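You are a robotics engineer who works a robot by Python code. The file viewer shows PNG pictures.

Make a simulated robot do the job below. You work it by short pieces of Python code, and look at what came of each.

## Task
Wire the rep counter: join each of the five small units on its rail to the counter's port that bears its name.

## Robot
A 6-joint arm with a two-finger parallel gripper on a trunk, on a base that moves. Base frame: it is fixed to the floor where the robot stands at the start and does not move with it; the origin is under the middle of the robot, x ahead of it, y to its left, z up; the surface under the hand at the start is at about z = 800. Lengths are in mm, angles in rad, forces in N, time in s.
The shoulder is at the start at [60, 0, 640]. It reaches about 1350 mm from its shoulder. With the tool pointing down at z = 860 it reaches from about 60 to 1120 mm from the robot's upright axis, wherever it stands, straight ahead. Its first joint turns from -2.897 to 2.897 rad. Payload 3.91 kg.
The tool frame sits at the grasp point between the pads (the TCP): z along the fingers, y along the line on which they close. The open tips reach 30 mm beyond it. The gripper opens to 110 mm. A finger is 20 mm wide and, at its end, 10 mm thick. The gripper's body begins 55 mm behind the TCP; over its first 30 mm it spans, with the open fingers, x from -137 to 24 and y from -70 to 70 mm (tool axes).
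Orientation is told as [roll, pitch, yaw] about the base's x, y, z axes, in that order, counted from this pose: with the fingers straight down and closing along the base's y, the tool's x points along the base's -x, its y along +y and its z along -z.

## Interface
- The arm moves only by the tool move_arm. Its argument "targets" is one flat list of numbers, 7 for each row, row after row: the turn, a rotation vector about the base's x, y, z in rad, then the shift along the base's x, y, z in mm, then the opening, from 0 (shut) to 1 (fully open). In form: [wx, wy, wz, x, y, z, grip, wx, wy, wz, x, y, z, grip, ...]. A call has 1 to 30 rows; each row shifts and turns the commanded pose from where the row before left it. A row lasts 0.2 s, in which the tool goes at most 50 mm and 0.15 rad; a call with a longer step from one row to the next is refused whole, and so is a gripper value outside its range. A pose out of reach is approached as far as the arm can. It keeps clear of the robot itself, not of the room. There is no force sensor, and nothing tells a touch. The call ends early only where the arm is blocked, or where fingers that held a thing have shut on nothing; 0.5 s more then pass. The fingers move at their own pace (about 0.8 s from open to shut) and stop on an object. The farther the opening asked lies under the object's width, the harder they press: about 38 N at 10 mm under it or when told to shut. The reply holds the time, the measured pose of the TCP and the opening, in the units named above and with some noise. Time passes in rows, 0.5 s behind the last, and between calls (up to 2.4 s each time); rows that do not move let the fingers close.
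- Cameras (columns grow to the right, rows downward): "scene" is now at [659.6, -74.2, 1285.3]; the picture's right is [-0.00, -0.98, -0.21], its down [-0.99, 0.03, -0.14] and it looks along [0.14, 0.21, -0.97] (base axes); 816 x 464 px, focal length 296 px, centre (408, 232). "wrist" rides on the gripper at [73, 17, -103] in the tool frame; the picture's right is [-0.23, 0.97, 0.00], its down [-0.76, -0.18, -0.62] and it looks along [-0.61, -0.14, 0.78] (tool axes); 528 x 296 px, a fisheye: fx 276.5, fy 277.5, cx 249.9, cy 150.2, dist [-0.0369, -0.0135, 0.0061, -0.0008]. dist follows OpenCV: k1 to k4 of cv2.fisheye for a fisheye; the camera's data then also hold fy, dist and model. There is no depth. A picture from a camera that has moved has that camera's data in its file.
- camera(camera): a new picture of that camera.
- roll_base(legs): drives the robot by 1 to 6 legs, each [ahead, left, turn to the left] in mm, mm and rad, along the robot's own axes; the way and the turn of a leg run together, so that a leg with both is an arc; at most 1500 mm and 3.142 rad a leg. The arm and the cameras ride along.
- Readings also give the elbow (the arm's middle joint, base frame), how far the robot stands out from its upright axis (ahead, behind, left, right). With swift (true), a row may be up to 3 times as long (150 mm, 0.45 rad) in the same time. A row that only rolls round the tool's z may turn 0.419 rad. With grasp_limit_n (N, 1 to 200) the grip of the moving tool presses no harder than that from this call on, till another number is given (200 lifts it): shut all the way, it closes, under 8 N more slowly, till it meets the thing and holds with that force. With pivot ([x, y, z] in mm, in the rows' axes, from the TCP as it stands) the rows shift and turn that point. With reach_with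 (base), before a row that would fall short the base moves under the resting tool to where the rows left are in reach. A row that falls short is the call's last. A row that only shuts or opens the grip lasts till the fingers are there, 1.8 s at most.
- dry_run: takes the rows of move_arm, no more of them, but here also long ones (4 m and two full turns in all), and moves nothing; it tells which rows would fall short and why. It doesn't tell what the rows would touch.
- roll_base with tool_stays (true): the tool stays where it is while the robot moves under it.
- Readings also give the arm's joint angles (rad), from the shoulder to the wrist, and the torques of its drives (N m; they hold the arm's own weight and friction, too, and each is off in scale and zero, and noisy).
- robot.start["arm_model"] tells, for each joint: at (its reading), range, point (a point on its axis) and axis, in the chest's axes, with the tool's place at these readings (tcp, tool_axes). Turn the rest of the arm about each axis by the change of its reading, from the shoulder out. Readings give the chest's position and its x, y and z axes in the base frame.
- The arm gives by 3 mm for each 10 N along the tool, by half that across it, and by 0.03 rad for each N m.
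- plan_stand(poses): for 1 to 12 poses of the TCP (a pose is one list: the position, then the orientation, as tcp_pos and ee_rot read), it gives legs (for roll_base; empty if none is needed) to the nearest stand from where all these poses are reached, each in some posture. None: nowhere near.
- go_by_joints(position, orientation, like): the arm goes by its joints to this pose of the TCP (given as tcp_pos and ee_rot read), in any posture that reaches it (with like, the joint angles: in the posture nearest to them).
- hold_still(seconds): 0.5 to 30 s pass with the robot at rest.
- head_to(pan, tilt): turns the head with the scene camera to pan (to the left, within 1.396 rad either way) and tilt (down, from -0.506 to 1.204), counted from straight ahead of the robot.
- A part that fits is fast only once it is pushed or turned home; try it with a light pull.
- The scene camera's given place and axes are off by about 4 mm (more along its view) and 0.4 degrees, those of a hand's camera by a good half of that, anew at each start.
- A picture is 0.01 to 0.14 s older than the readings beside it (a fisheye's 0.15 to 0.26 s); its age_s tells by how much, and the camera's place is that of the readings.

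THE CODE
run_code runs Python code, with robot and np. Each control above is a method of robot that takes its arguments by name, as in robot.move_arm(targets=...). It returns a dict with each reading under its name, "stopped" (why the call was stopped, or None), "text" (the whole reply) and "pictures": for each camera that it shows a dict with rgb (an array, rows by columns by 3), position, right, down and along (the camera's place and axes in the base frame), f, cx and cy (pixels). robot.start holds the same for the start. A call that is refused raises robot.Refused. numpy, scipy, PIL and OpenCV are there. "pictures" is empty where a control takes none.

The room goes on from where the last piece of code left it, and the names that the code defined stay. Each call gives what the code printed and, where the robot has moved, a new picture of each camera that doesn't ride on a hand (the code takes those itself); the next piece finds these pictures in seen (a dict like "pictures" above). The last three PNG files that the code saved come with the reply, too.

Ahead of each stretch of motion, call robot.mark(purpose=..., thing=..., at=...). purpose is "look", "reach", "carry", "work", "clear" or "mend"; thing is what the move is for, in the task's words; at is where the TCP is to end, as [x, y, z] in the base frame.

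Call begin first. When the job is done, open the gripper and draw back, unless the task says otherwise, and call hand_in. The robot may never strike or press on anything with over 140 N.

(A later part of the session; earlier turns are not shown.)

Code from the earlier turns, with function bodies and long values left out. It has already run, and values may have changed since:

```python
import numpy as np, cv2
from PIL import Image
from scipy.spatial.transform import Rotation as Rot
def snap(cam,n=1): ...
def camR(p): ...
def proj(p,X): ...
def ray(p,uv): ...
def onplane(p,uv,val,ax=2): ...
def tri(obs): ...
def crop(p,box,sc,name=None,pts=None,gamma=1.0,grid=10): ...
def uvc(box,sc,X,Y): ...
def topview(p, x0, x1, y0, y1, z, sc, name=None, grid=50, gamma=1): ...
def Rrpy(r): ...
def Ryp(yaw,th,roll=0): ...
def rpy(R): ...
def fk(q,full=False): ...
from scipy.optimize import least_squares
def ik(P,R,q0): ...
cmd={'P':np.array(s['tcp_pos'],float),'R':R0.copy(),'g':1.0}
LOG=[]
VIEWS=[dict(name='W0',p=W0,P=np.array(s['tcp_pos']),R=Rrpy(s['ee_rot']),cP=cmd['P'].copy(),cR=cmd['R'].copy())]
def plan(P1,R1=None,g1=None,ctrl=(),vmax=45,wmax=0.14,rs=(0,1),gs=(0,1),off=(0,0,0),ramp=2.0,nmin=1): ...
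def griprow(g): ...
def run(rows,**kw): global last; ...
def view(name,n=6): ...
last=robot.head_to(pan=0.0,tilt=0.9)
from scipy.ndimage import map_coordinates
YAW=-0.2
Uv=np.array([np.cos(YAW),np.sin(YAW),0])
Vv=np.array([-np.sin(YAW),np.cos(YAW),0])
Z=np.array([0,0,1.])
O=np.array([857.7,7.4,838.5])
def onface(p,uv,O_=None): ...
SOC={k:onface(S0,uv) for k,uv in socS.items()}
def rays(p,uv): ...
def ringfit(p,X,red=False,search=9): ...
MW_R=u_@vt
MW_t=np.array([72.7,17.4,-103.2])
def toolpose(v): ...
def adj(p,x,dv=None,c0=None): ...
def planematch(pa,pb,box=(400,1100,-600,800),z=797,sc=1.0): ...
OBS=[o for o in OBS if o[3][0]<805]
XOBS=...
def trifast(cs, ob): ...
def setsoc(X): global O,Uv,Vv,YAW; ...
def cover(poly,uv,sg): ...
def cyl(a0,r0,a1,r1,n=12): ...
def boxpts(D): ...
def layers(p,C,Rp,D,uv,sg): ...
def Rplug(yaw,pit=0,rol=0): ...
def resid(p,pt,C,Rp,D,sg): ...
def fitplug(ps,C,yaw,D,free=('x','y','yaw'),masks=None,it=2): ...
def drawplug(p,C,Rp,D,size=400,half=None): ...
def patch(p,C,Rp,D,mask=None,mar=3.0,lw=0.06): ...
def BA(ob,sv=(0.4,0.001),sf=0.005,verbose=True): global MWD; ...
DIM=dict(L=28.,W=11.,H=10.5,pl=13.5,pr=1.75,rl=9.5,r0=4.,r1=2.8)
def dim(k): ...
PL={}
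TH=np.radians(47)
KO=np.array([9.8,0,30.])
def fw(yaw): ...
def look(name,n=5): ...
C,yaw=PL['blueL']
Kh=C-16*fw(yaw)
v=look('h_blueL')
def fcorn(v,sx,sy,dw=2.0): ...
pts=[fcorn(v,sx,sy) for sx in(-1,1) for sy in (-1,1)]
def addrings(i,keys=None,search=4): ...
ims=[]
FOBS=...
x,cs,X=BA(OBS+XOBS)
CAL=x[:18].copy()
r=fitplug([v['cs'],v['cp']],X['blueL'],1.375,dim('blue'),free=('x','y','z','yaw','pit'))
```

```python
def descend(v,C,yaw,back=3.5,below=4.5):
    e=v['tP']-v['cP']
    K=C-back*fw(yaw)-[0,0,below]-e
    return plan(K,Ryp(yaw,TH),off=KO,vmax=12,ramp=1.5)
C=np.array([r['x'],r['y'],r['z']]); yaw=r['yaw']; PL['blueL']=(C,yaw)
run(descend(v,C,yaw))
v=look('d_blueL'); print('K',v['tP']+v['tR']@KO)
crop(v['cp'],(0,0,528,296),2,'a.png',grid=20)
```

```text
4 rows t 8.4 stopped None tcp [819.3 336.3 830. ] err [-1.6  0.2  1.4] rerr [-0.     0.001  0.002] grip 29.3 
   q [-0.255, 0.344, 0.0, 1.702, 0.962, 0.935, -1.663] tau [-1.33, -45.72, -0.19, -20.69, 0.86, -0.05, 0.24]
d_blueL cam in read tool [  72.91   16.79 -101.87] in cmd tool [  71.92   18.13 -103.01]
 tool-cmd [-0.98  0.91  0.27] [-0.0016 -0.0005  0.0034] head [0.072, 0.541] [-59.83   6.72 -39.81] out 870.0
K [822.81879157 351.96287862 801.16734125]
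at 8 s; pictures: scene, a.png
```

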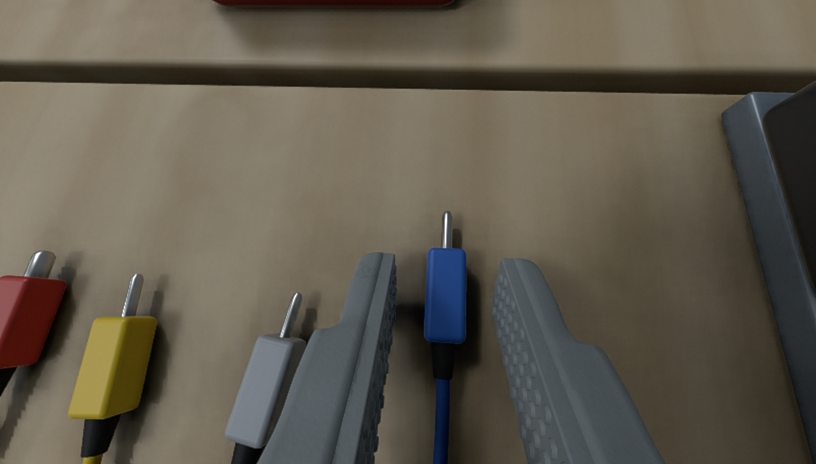

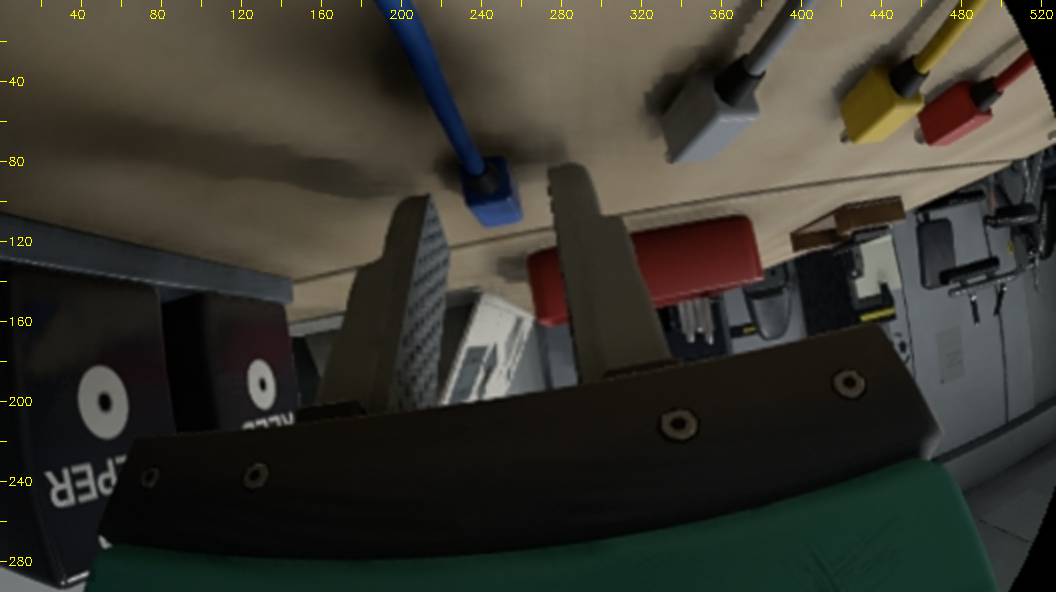

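```python
print(seen['scene']['position'],v['s']['position'],v['s']['age_s'],v['p']['age_s'])
for i in range(3):
    a_=robot.camera(camera='wrist'); b_=robot.camera(camera='scene'); print(a_['taken'],a_['pictures']['wrist']['position'],a_['pictures']['wrist']['age_s'],b_['taken'],b_['pictures']['scene']['position'],b_['pictures']['scene']['age_s'])
v2=look('d2')
print('K',v2['tP']+v2['tR']@KO)
ims=[];im2=[]
for vv in (VIEWS[3],v,v2):
    pts=[fcorn(vv,sx,sy) for sx in(-1,1) for sy in (-1,1)]
    ims.append(crop(vv['cs'],(380,205,520,285),4,pts=proj(vv['cs'],pts)));im2.append(crop(vv['cp'],(180,60,320,140),4,pts=proj(vv['cp'],pts)))
    r=fitplug([vv['cs'],vv['cp']],C,yaw,dim('blue'),free=('x','y','z','yaw')); print([round(r[k],3) for k in ('x','y','z','yaw','rms')])
Image.fromarray(np.vstack([np.hstack(ims),np.hstack(im2)])).save('a.png')
```

```text
[815.5 349.9 899.7] [815.5 349.9 899.7] 0.017 0.179
 [779.  217.6 846.2] 0.179  [815.5 349.9 899.7] 0.017
 [779.  217.6 846.2] 0.179  [815.5 349.9 899.7] 0.017
 [779.  217.6 846.2] 0.179  [815.5 349.9 899.7] 0.017
d2 cam in read tool [  72.91   16.79 -101.87] in cmd tool [  71.92   18.13 -103.01]
 tool-cmd [-0.98  0.91  0.27] [-0.0016 -0.0005  0.0034] head [0.072, 0.541] [-59.83   6.72 -39.81] out 870.0
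K [822.81879157 351.96287862 801.16734125]
[np.float64(823.24), np.float64(354.38), np.float64(804.142), np.float64(1.378), np.float64(3.346)]
[np.float64(823.288), np.float64(354.526), np.float64(804.017), np.float64(1.374), np.float64(4.506)]
[np.float64(823.288), np.float64(354.525), np.float64(804.016), np.float64(1.374), np.float64(4.503)]
at 8 s; pictures: a.png
```

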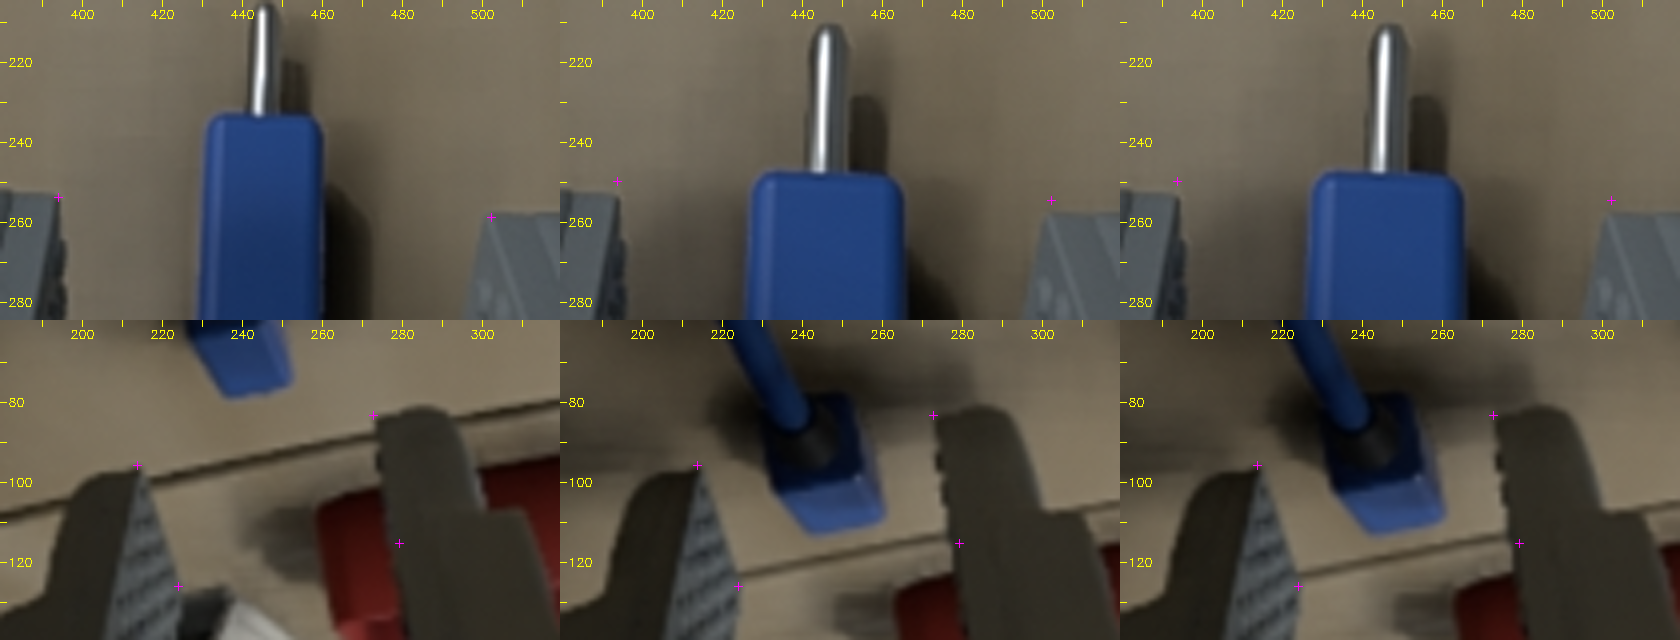

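```python
VIEWS.pop()
rows=plan(cmd['P']-1.2*fw(yaw)-[0,0,1.4],g1=22/110,nmin=2)+griprow(0)
run(rows)
v=look('g_blueL'); print('K',v['tP']+v['tR']@KO)
r=fitplug([v['cs'],v['cp']],C,yaw,dim('blue'),free=('x','y','z','yaw')); print([round(r[k],3) for k in ('x','y','z','yaw','rms')])
Image.fromarray(np.hstack([drawplug(p,C,Rplug(yaw),r,700,half=h) for p,h in ((v['cs'],110),(v['cp'],40))])).save('a.png')
```

```text
3 rows t 9.3 stopped None tcp [818.2 336.6 827.9] err [-2.5  1.7  0.7] rerr [0.    0.003 0.002] grip 10.6 
   q [-0.253, 0.344, 0.0, 1.702, 0.96, 0.935, -1.665] tau [-0.61, -44.68, -0.2, -20.4, 0.7, 0.15, 0.24]
g_blueL cam in read tool [  73.07   15.32 -102.43] in cmd tool [  71.69   17.74 -102.17]
 tool-cmd [-0.2   1.51 -0.1 ] [-0.0008  0.0012  0.001 ] head [0.072, 0.541] [-59.95   6.94 -40.49] out 870.0
K [823.3608631  351.3966123  799.40588629]
[np.float64(823.79), np.float64(354.386), np.float64(804.03), np.float64(1.378), np.float64(6.419)]
at 9 s; pictures: scene, a.png
```

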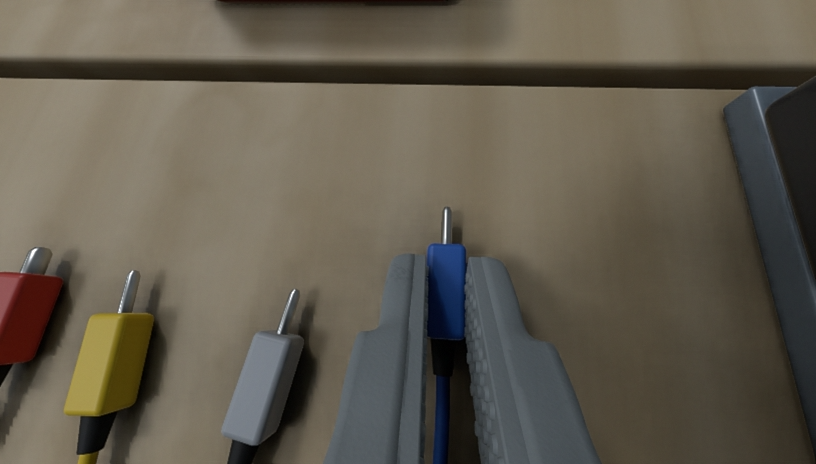

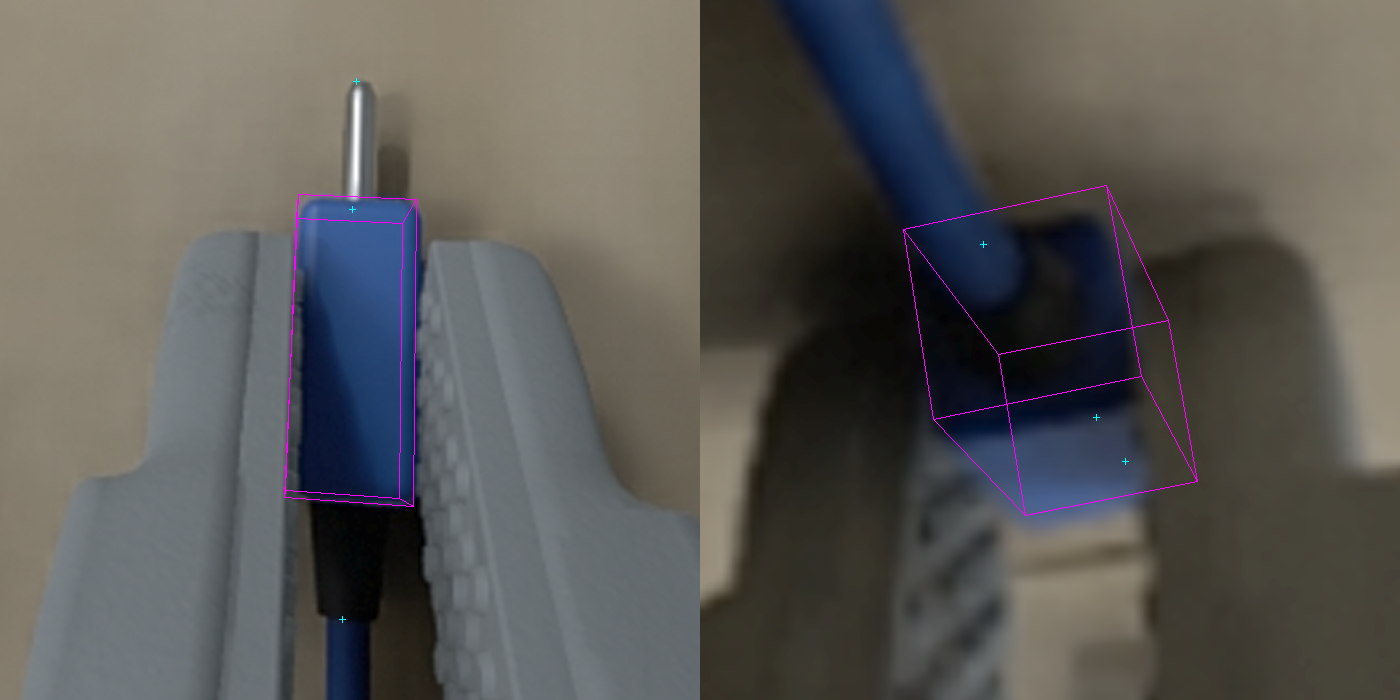

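```python
def rigcams(v):
    """both cameras in the tool frame"""
    w=dict(v['p']); w['position']=MW_t.copy(); w['right'],w['down'],w['along']=MW_R.T
    s_=dict(v['s']); s_['position']=MS_t.copy(); s_['right'],s_['down'],s_['along']=MS_R.T
    return adj(s_,CAL[9:18]),adj(w,CAL[:9])
MS_t=np.array([-59.83,6.73,-39.83]); u_,_,vt=np.linalg.svd(VIEWS[4]['tR'].T@camR(VIEWS[4]['s'])); MS_R=u_@vt
TIP=v['tR'].T@(np.array([r['x'],r['y'],r['z']])+28*fw(r['yaw'])-v['tP']); print(TIP); TIP0=TIP.copy()
robot.mark(purpose='carry',thing='blue lead, left plug to REP BEEPER socket',at=list(SOC['uBEEP']-5*Uv-Ryp(YAW,TH)@TIP))
T0=cmd['P']+cmd['R']@TIP; T1=SOC['uBEEP']-6*Uv
rows=plan(T1,Ryp(YAW,TH),ctrl=[T0+[0,0,70],T1-80*Uv+[0,0,5]],off=TIP,rs=(.06,.85),vmax=30)+[[0,0,0,0,0,0,0]]
run(rows)
v=look('p_blueL')
crop(v['cp'],(0,0,528,296),3,'a.png',grid=20)
```

```text
[-14.75347745   0.19276293  49.50651741]
15 rows t 12.9 stopped None tcp [859.6 302.4 865.2] err [-0.6  1.8 -1.2] rerr [-0.001 -0.    -0.001] grip 10.6 
   q [-0.471, 0.284, 0.0, 1.716, -0.881, 0.634, 1.269] tau [-0.66, -43.04, -0.4, -22.42, -0.64, -0.53, 0.22]
p_blueL cam in read tool [  71.57   17.12 -104.18] in cmd tool [  73.18   18.95 -103.97]
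 tool-cmd [-0.62  1.44  0.39] [-0.0027 -0.0009 -0.0017] head [0.072, 0.541] [-59.36   5.76 -39.25] out 891.0
at 13 s; pictures: scene, a.png
```

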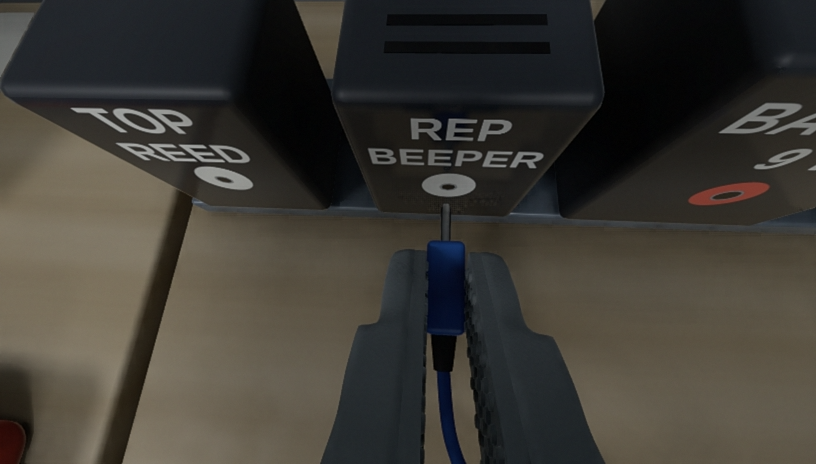

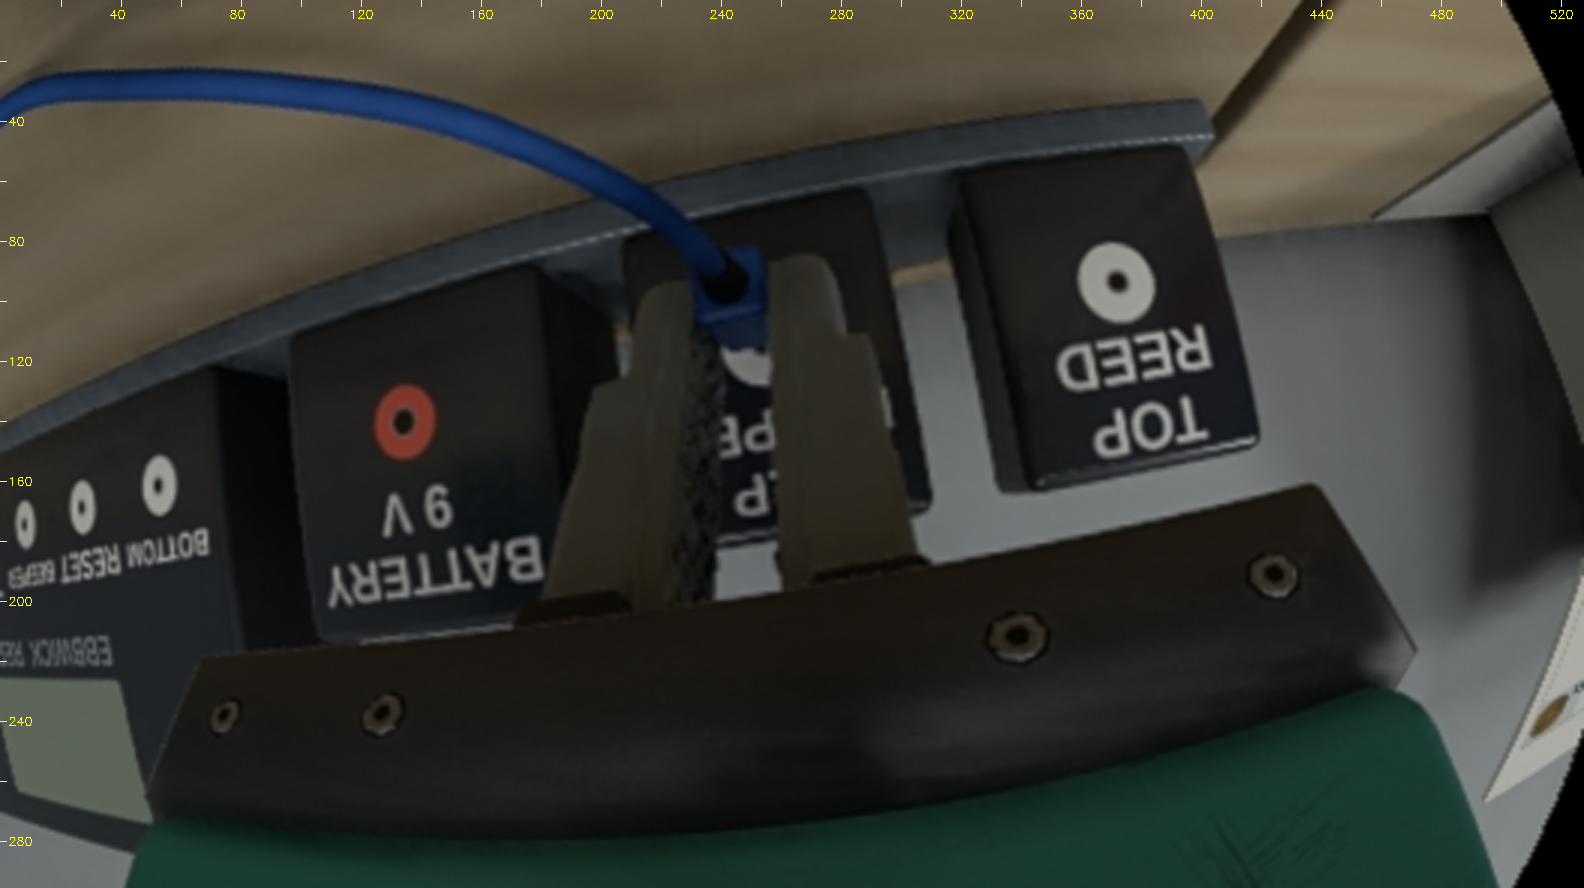

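```python
addrings(4); addrings(len(VIEWS)-1)
def BA(ob,sv=(0.45,0.0012),sf=0.004,verbose=True):
    tp=[toolpose(v) for v in VIEWS]; gs=sorted({(o[0],o[1]) for o in ob}); gi={g:n for n,g in enumerate(gs)}
    sig=np.r_[[2.3,2.3,3,.004,.004,.004,sf,1,1],[4,4,6,.007,.007,.007,sf,1,1],np.tile([sv[0]]*3+[sv[1]]*3,len(gs))]
    wt=np.array([1/0.6 if o[2][0]=='x' else (1/0.15 if o[2] in SOC else 1/.4) for o in ob])[:,None]
    def mk(x): return {(i,c):adj(VIEWS[i][c],x[:9] if c=='p' else x[9:18],x[18+6*n:24+6*n],VIEWS[i][c]['position']) for (i,c),n in gi.items()}
    def fing(x):
        o=[]
        for i,c,sx,sy,uv in FOBS:
            Q=tp[i][0]+tp[i][1]@np.array([9.8*sx,sy*(VIEWS[i]['w']+1.8)/2,30])
            o.append((proj(adj(VIEWS[i][c],x[:9] if c=='p' else x[9:18]),Q)[0]-uv)/(1.5 if c=='p' else 4))
        return np.concatenate(o)
    def f(y):
        cs=mk(y*sig); X,res=trifast(cs,ob); r=(res*wt).ravel(); r=np.sign(r)*np.sqrt(4*np.log1p(r*r/4)) if rob else r*np.where(np.repeat(wt.ravel(),2)<2,.2,1); return np.r_[r,y,fing(y*sig)]
    rob=False; o=least_squares(f,np.zeros(len(sig)),max_nfev=4)
    rob=True; o=least_squares(f,o.x,max_nfev=10); x=o.x*sig; cs=mk(x); X,res=trifast(cs,ob)
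    if verbose:
        print('cost',o.cost,'\nwrist',x[:9].round(4),'\nscene',x[9:18].round(4),'\nfing',(fing(x)).round(1))
        for g,n_ in gi.items():
            m=[n for n,o_ in enumerate(ob) if (o_[0],o_[1])==g and o_[2][0]!='x']
            print(g,len(m),np.sqrt((res[m]**2).mean()).round(2),x[18+6*n_:24+6*n_].round(4))
        for k in SOC:
            if k in X: print(k,X[k].round(1),((X[k]-O)@Uv).round(1),((X[k]-O)@Vv).round(1))
    return x,cs,X
x,cs,X=BA(OBS+XOBS); CAL=x[:18].copy(); setsoc(X); print(YAW)
i=len(VIEWS)-1
Cp=v['tP']+v['tR']@TIP-28*Uv
Image.fromarray(np.hstack([drawplug(p,Cp,Rplug(YAW),DIM,750,half=h) for p,h in ((cs[i,'s'],120),(cs[i,'p'],35))])).save('a.png')
v['cp']=adj(v['p'],CAL[:9]); v['cs']=adj(v['s'],CAL[9:18])
pts=[fcorn(v,sx,sy) for sx in(-1,1) for sy in (-1,1)]+[SOC['uBEEP']]
crop(v['cs'],(400,165,500,275),8,'b.png',pts=proj(v['cs'],pts),gamma=.7)
crop(v['cp'],(215,70,285,140),12,'c.png',pts=proj(v['cp'],pts),gamma=.6)
```

```text
4 p uTOP [130.58 191.78] [ 2.4 -0.1] 9.23 2.37 0.08 0.91
4 p uBEEP [ 51.58 200.73] [1.8 0.2] 9.21 2.49 0.05 0.92
6 p uTOP [371.89  93.61] [0.3 1.1] 9.09 2.45 0.05 0.89
6 p uBAT [134.21 140.23] [1.  1.6] 9.08 3.28 0.03 0.87
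6 p BOT [ 52.49 161.4 ] [2.1 1.8] 9.12 2.35 0.04 0.89
6 p RES [ 26.93 168.67] [2.9 1.8] 9.12 2.22 0.04 0.87
6 p BEEP [  7.91 174.43] [3.6 1.9] 9.14 1.89 0.05 0.88
6 s uTOP [224.35 178.64] [-2.  2.] 8.97 2.3 0.1 0.85
6 s uBEEP [448.09 185.68] [-0.4  2.1] 9.0 2.36 0.08 0.85
cost 189.85393841546502 
wrist [ 0.0154 -1.1263  4.2565  0.0005  0.0014 -0.0027  0.0011 -0.0115 -0.2952] 
scene [-0.0562  1.4904 -1.1838  0.0006  0.0038 -0.0019 -0.0018 -0.0893 -0.9542] 
fing [-0.1 -0.2  0.1 -0.6 -0.1 -0.  -0.3  0.3  0.1 -0.2  0.3  0.5 -0.1  0.3  0.1 -0.3  0.2  0.   0.1  0.   0.3 -0.1  0.2  0.2  0.6 -0.   0.  -0.3]
(0, 'p') 8 0.05 [ 0.2141 -0.1038 -0.0369 -0.0003 -0.0001  0.0002]
(0, 's') 13 0.13 [ 0.0104 -0.0512 -0.1271  0.0003 -0.0007 -0.0006]
(1, 'p') 10 0.07 [-0.2353  0.507  -0.0733  0.0008  0.0004  0.0013]
(1, 's') 8 0.09 [ 0.0857  0.3587  0.4542 -0.0002  0.0003 -0.0001]
(2, 's') 7 0.04 [-0.174  -0.3413  0.1941 -0.0002  0.0002 -0.0002]
(3, 'p') 5 0.08 [-0.0639  0.4586  0.2632 -0.0002 -0.      0.0004]
(3, 's') 4 0.13 [ 0.1131  0.1173 -0.1851 -0.0001 -0.0006  0.001 ]
(4, 'p') 2 0.06 [ 0.341  -0.7156  0.0889  0.0005 -0.0002 -0.0008]
(6, 'p') 5 0.02 [-0.1281 -0.3586 -0.4805  0.0001  0.0006 -0.0012]
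(6, 's') 2 0.01 [-0.1641  0.1296 -0.0951  0.0001  0.0001 -0.0001]
uTOP [927.9 368.3 843.6] 1.0 369.6
uBEEP [911.8 289.9 843.6] 0.8 289.6
uBAT [893.4 201.4 844.1] 0.3 199.2
BOT [873.2 103.4 844.4] -0.1 99.2
RES [863.1  54.3 844.5] -0.3 49.0
BEEP [853.    5.3 844.6] -0.5 -1.0
TOP [842.9 -43.6 844.7] -0.7 -50.9
BAT [832.8 -92.5 844.9] -0.9 -100.9
uBOT [ 813.3 -190.9  843.4] -0.5 -201.1
uRES [ 790.6 -298.3  844.9] -1.5 -310.9
-0.2029192477592796
at 13 s; pictures: a.png, b.png, c.png
```

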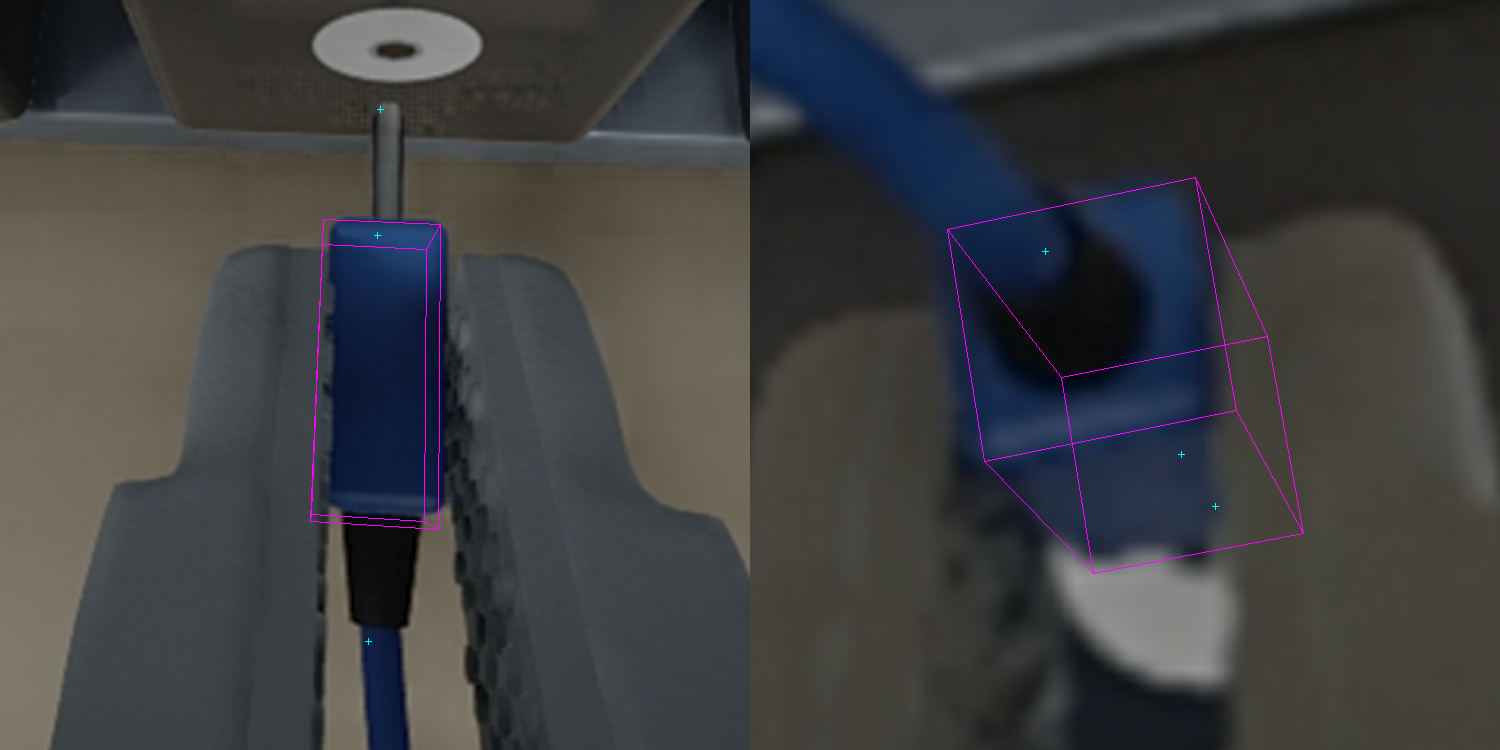

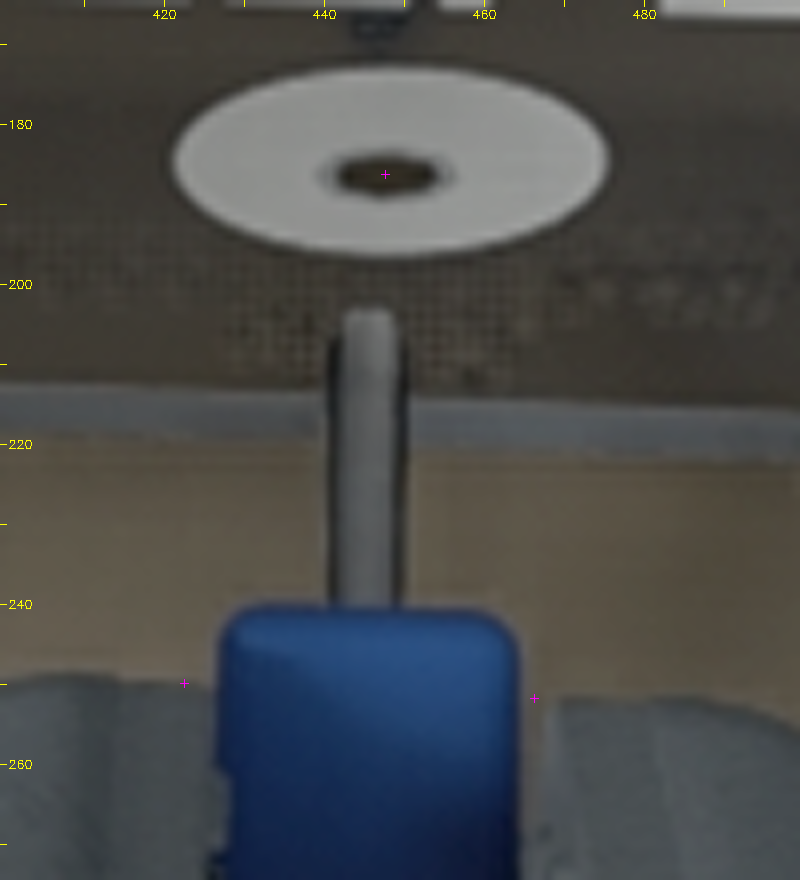

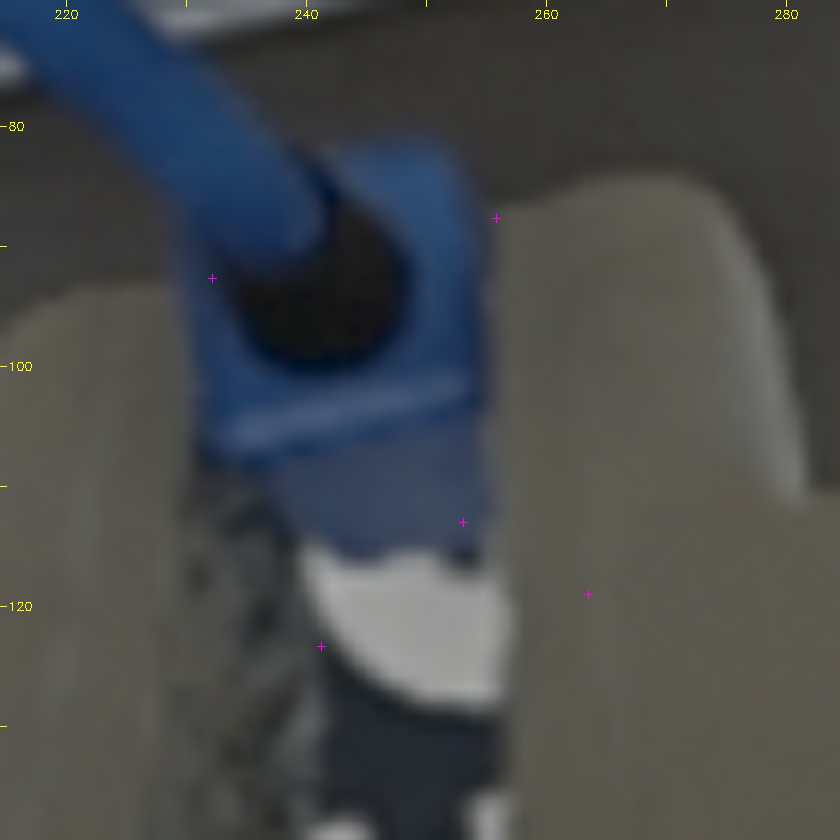

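```python
def edge(p,base,z0,z1,lat,sign=1,lats=(0,),chan=None):
    """z of strongest brightness step along vertical lines through base+lat*l"""
    zs=np.arange(z0,z1,0.05); I=p['f32'].mean(2) if chan is None else p['f32']@np.array(chan,float); pr=0
    for l in lats:
        uv=proj(p,base+lat*l+zs[:,None]*Z); pr=pr+map_coordinates(I,uv[:,::-1].T,order=3)
    g=np.gradient(pr/len(lats)); g=np.abs(g) if sign==0 else g*sign; k=g.argmax()
    return zs[k],g[k]*20
v4=VIEWS[4]; p4=adj(v4['p'],CAL[:9]); C4=PL['blueL'][0]; f4=fw(1.376); l4=fw(1.376+np.pi/2)
print('level ref',edge(p4,C4-14*f4,2,5.3,l4,1,(-.5,0,.5)),edge(p4,C4-14*f4,4,8,l4,1,(-2,0,2)),edge(p4,C4+13*f4,3,9,l4,1,(-3,0,3),(1,0,0)),edge(p4,C4-13*f4,-9,-3,l4,-1,(3.5,),(1,0,0)))
def measure(v,key,tipuv,pl=14,rt=1.1):
    sc,w=v['cs'],v['cp']; S=SOC[key]; red='BAT' in key
    rf=ringfit(sc,S,red,3); Ss=onplane(sc,rf['uv'],S[2])
    z3,g3=edge(w,S,6,12,Vv,-1,(-1.5,-1,-.5),(1,0,0) if red else None); z3-=8.95
    dz=0
    for it in range(2):
        T=onplane(sc,tipuv,S[2]+dz+rt); du=(T-Ss)@Uv; dv=(T-Ss)@Vv
        B=S+dv*Vv+[0,0,z3+dz*0.5]
        z2,g2=edge(w,B+(du-pl-1)*Uv,3.3,8.5,Vv,1,(-3.8,-3.3,-2.8),(1,0,0)); z1,g1=edge(w,B+(du-pl-28)*Uv,1.5,7,Vv,1,(-.5,0,.5))
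        a2=z2+dz*.5-H2; a1=z1+dz*.5-H1; pit=(a2-a1)/27; dz=a2+pit*(pl+1)
    print('ring',rf['uv'].round(1),'rel',round(rf['rel'],2),'shift',(Ss-S).round(2),'z3 %.2f (%.0f) front %.2f (%.0f) rear %.2f (%.0f)'%(z3,g3,a2,g2,a1,g1))
    print('gap %.2f lateral %.2f dz %.2f pitch %.3f'%(-du,dv,dz,pit))
    a=crop(sc,(400,165,500,265),8,pts=[rf['uv'],tipuv],gamma=.7)
    b=crop(w,(215,70,295,150),10,pts=proj(w,[S+[0,0,z3+9],B+(du-pl-1)*Uv-3.3*Vv+[0,0,z2],B+(du-pl-28)*Uv+[0,0,z1]]),gamma=.6)
    Image.fromarray(np.hstack([a,b])).save('m.png')
    return du,dv,dz,pit
H2=5.9;H1=4.2
m=measure(v,'uBEEP',(445.6,203.0))
```

```text
level ref (np.float64(5.2499999999999885), np.float64(15.763558833021847)) (np.float64(6.199999999999992), np.float64(43.41257893655445)) (np.float64(5.599999999999991), np.float64(47.53985673376704)) (np.float64(-5.549999999999951), np.float64(27.58289950042526))
ring [448.1 185.7] rel 0.09 shift [ 0.23 -0.16  0.  ] z3 0.65 (81) front -0.51 (87) rear -0.71 (30)
gap 6.70 lateral 0.77 dz -0.40 pitch 0.007
at 13 s; pictures: m.png
```

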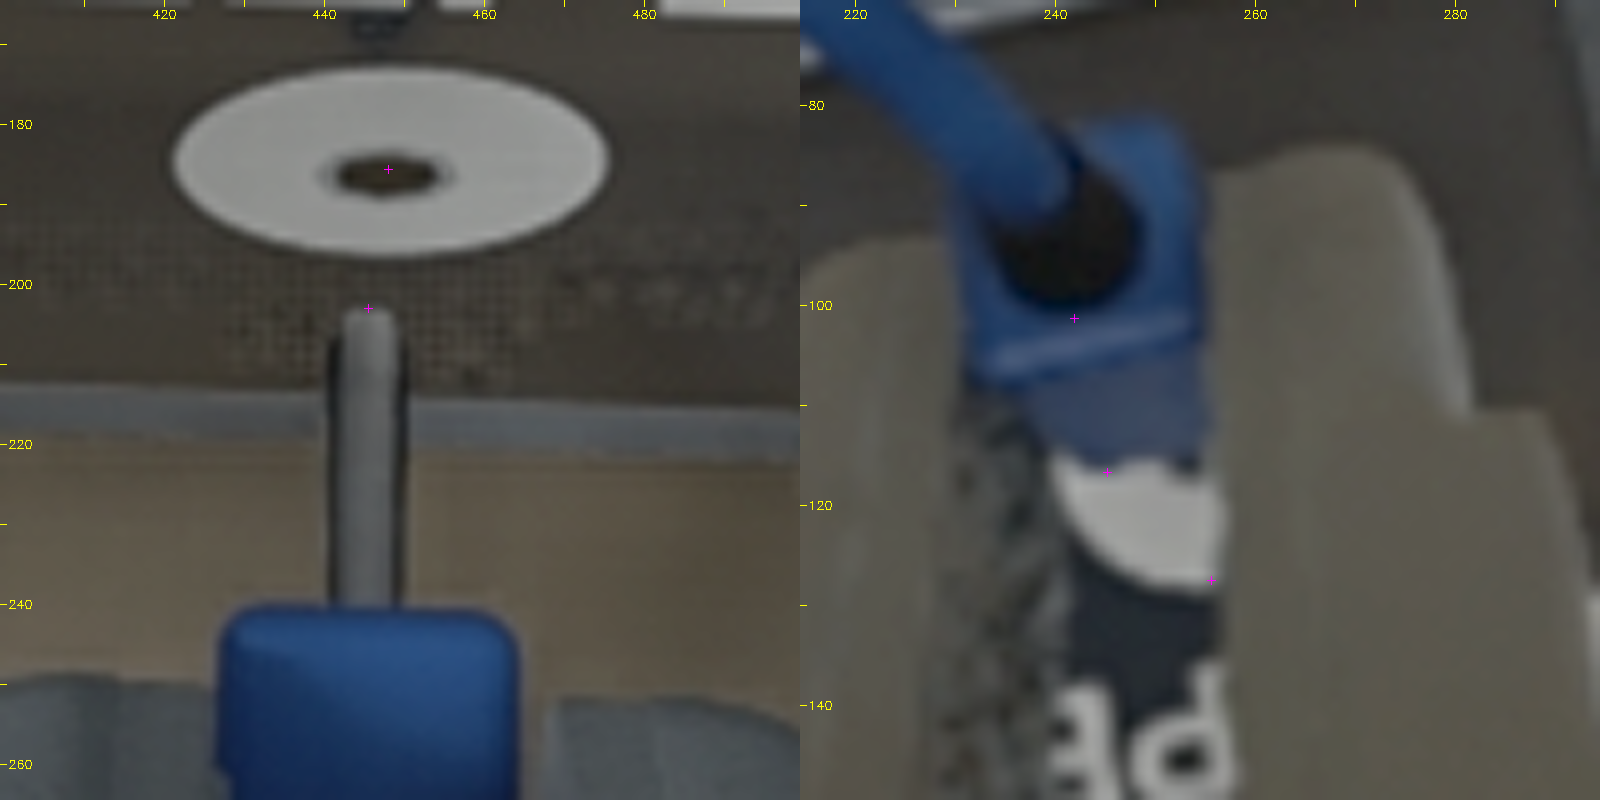

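```python
def shift(d,g=None):
    d=np.array(d,float); cmd['P']=cmd['P']+d
    if g is not None: cmd['g']=g
    return [[0,0,0,*d,cmd['g']]]
robot.mark(purpose='work',thing='blue lead, left plug into REP BEEPER socket',at=list(cmd['P']+21*Uv))
vpre=v
run(shift(3*Uv-0.77*Vv+0.6*Z)+shift(3*Uv)+shift(3*Uv)+shift(2.5*Uv))
v=look('i_blueL')
def show(v,name='m.png'):
    d=v['tP']-vpre['tP']; dc=v['cP']-vpre['cP']; print('moved u,v,z',np.round([d@Uv,d@Vv,d[2]],2),'cmd',np.round([dc@Uv,dc@Vv,dc[2]],2))
    Image.fromarray(np.hstack([crop(v['cs'],(370,185,530,385),4,gamma=.7),crop(v['cp'],(205,60,305,160),8,gamma=.6)])).save(name)
show(v)
```

```text
4 rows t 14.1 stopped None tcp [867.9 300.7 866.9] err [-3.4  3.2 -0.1] rerr [-0.001 -0.    -0.002] grip 10.6 
   q [-0.463, 0.297, 0.0, 1.698, -0.869, 0.634, 1.251] tau [0.08, -43.27, -0.22, -23.29, -0.89, -0.75, 0.27]
i_blueL cam in read tool [  72.94   15.65 -102.42] in cmd tool [  75.79   18.38 -105.15]
 tool-cmd [-3.47  1.07 -0.84] [-0.003   0.0003 -0.0046] head [0.072, 0.541] [-61.05   6.95 -39.43] out 901.0
moved u,v,z [ 8.78 -1.71 -0.64] cmd [11.5  -0.77  0.6 ]
at 14 s; pictures: scene, m.png
```

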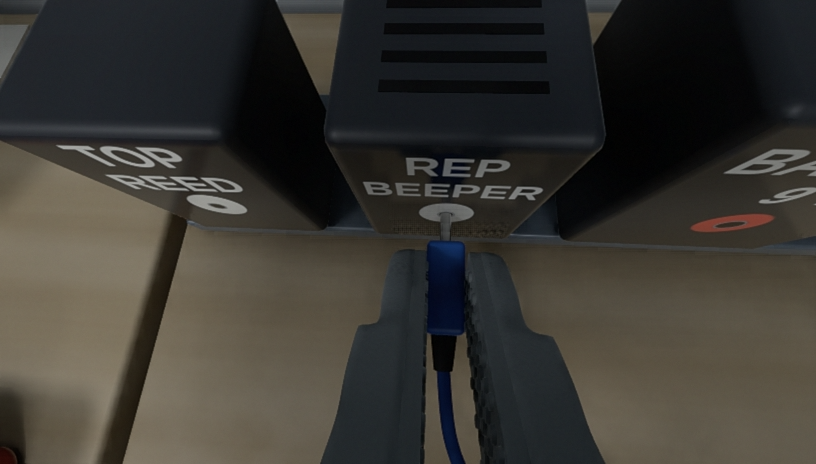

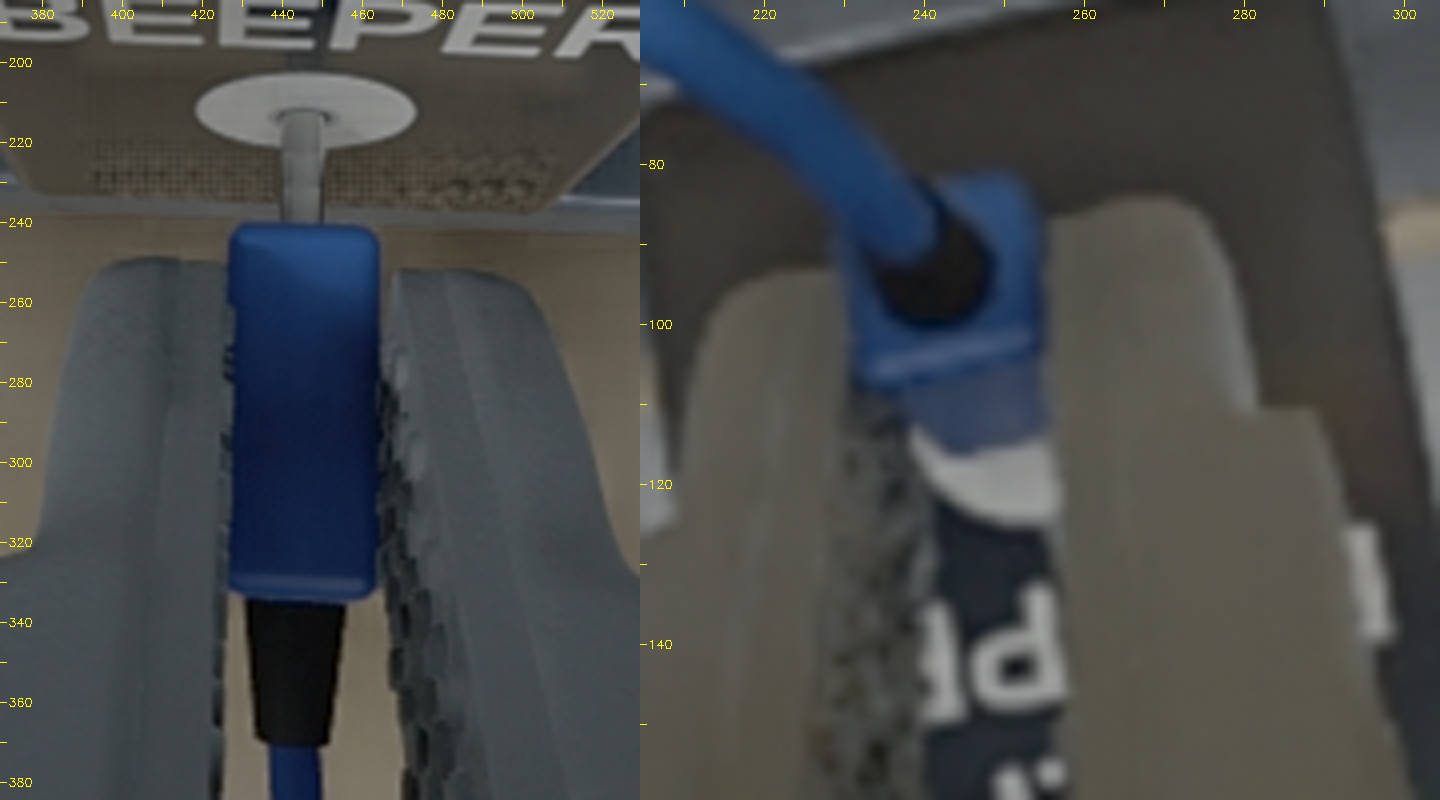

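```python
run(shift(4*Uv)+shift(4*Uv)+shift(3.5*Uv)+shift(2*Uv)+shift(0*Uv))
v=look('s_blueL'); show(v)
```

```text
5 rows t 15.1 stopped None tcp [880.5 296.6 867.6] err [-4.   1.8  0.6] rerr [-0.003  0.005 -0.006] grip 10.6 
   q [-0.454, 0.312, 0.0, 1.674, -0.85, 0.637, 1.227] tau [2.16, -41.41, -0.6, -26.17, -1.46, -2.0, 0.18]
s_blueL cam in read tool [  74.55   18.02 -104.18] in cmd tool [  76.59   19.83 -107.91]
 tool-cmd [-5.87  2.72 -0.11] [-0.0039  0.0054 -0.0067] head [0.072, 0.541] [-60.5    6.02 -39.2 ] out 912.0
moved u,v,z [19.6  -0.57  0.09] cmd [25.   -0.77  0.6 ]
at 15 s; pictures: scene, m.png
```

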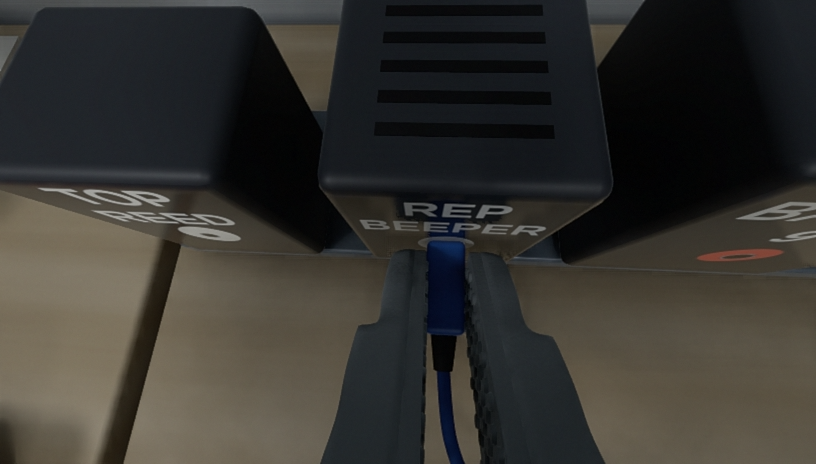

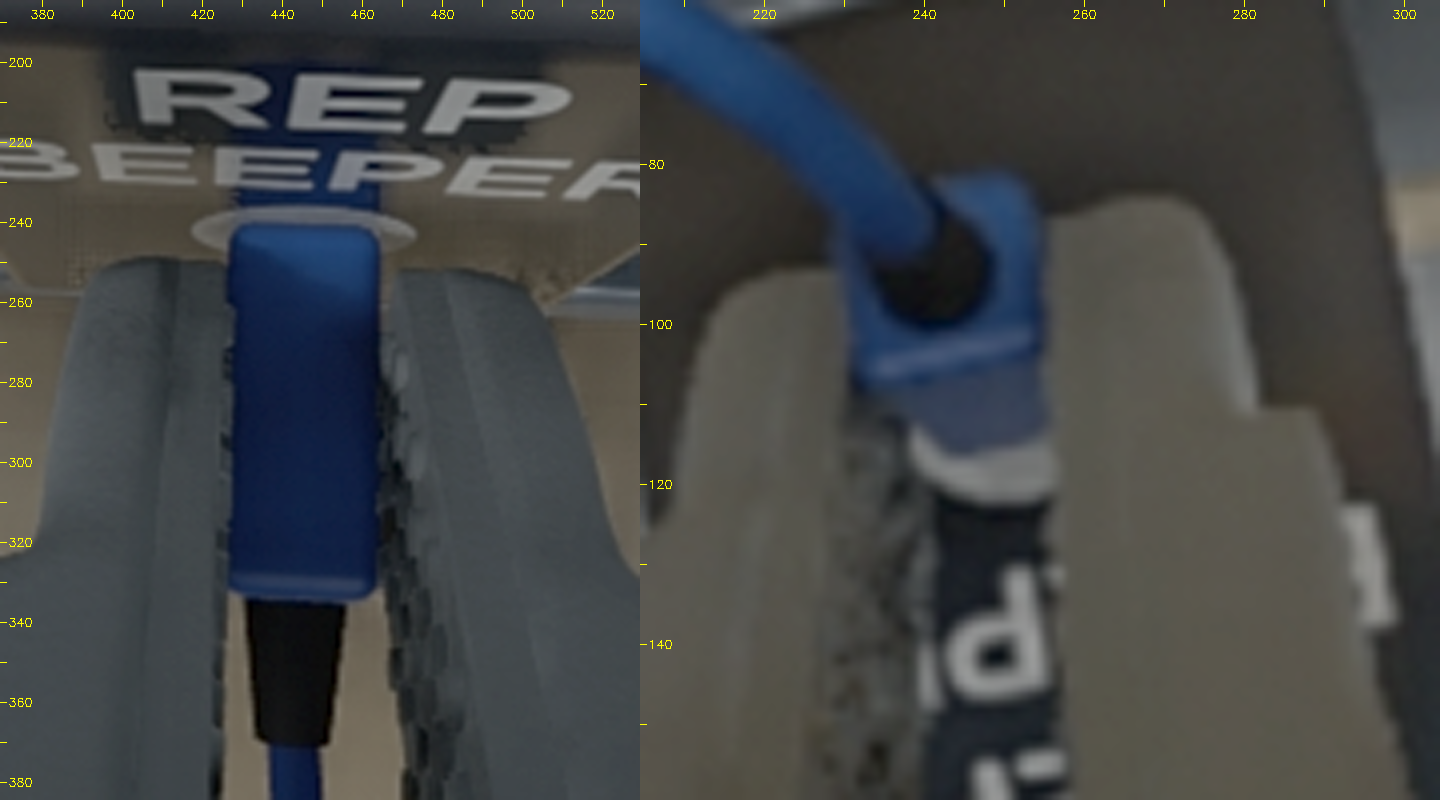

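```python
def force(r1,r0,tip):
    q=np.array(r1['joint angles']); J=[]
    P_,R_=fk(q)
    for j in (0,1,3,4,5):
        dq=q.copy(); dq[j]+=1e-4; P2,R2=fk(dq); J.append((P2+R2@tip-P_-R_@tip)/1e-4/1000)
    dt=(np.array(r1['joint torques'])-r0['joint torques'])[[0,1,3,4,5]]; w=1/np.array([.8,1.5,.8,.15,.15])
    F=np.linalg.lstsq(np.array(J)*w[:,None],dt*w,rcond=None)[0]; return np.round([F@Uv,F@Vv,F[2]],1)
def seat(v,key,col=None):
    sc=v['cs']; S=SOC[key]; red='BAT' in key; I=sc['f32'][:,:,0] if red else sc['f32'].mean(2)
    # ring's side lobes: best template offset (u,v) using only |lateral|>6.6
    L,Zs=np.meshgrid(np.r_[np.arange(-11,-6.9,.2),np.arange(7,11.1,.2)],np.arange(-12,12.1,.5)); T=(np.hypot(L,Zs)<9).ravel().astype(float); best=(-1,)
    for du in np.arange(-2.5,2.51,.1):
        for dv in np.arange(-2,2.01,.2):
            uv=proj(sc,S+du*Uv+(L.ravel()+dv)[:,None]*Vv+Zs.ravel()[:,None]*Z); c=np.corrcoef(T,map_coordinates(I,uv[:,::-1].T,order=1))[0,1]
            if c>best[0]: best=(c,du,dv)
    Sc=S+best[1]*Uv+best[2]*Vv; us=np.arange(-34,-24,.02); pr=0
    for l in (-1.5,0,1.5):
        uv=proj(sc,Sc+us[:,None]*Uv+l*Vv+[0,0,4.5]); pr=pr+map_coordinates(sc['f32'].max(2),uv[:,::-1].T,order=3)
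    print('ring cc %.2f at'%best[0],proj(sc,Sc)[0].round(1),' rear of body to ring: %.2f'%(-us[np.gradient(pr).argmax()]))
print(force(LOG[-1]['r'],LOG[-3]['r'],TIP),force(LOG[-2]['r'],LOG[-3]['r'],TIP))
seat(v,'uBEEP')
z=SOC['uBEEP'][2]; a_=[onplane(v['cs'],uv,z+h)@Uv for uv,h in (((445.6,203),1.1),((445,240.3),4.8),((445,334.3),4.5))]; print(np.diff(a_))
crop(v['cs'],(405,220,485,270),14,'a.png',gamma=.7)
```

```text
[11.3  3.4  0. ] [2.1 0.3 0.5]
ring cc 0.81 at [445.  242.9]  rear of body to ring: 28.28
[-13.90783778 -27.81859488]
at 15 s; pictures: a.png
```

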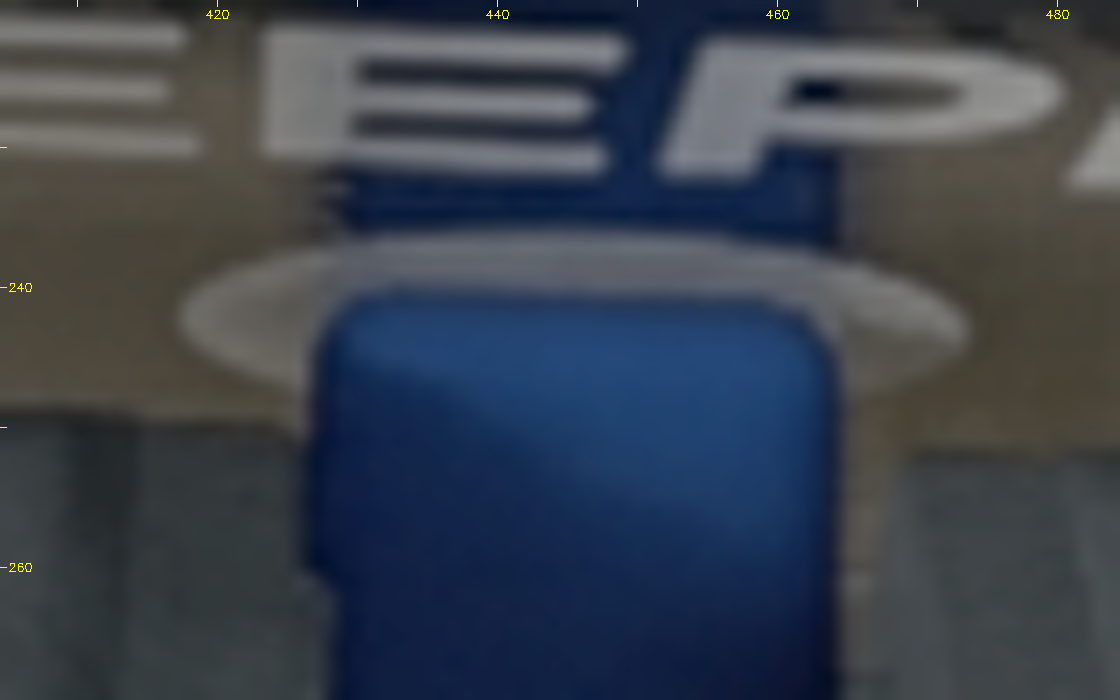

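```python
rpre=LOG[-3]['r']
run(shift(2.5*Uv)+shift(0*Uv))
v=look('s2_blueL'); show(v); seat(v,'uBEEP'); print(force(last,rpre,TIP))
```

```text
2 rows t 15.6 stopped None tcp [880.6 296.6 867.8] err [-6.4  2.3  0.8] rerr [-0.002  0.012 -0.006] grip 10.6 
   q [-0.452, 0.314, 0.0, 1.67, -0.84, 0.641, 1.215] tau [4.85, -42.06, -0.53, -29.97, -2.56, -2.79, 0.3]
s2_blueL cam in read tool [  74.64   18.22 -103.73] in cmd tool [  77.46   20.03 -109.88]
 tool-cmd [-7.89  3.5  -0.22] [-0.0029  0.0119 -0.0054] head [0.072, 0.541] [-60.56   5.73 -39.72] out 913.0
moved u,v,z [19.97 -0.22 -0.02] cmd [27.5  -0.77  0.6 ]
ring cc 0.82 at [445.5 243.2]  rear of body to ring: 28.20
[19.2  4.   2.7]
at 16 s; pictures: scene, m.png
```

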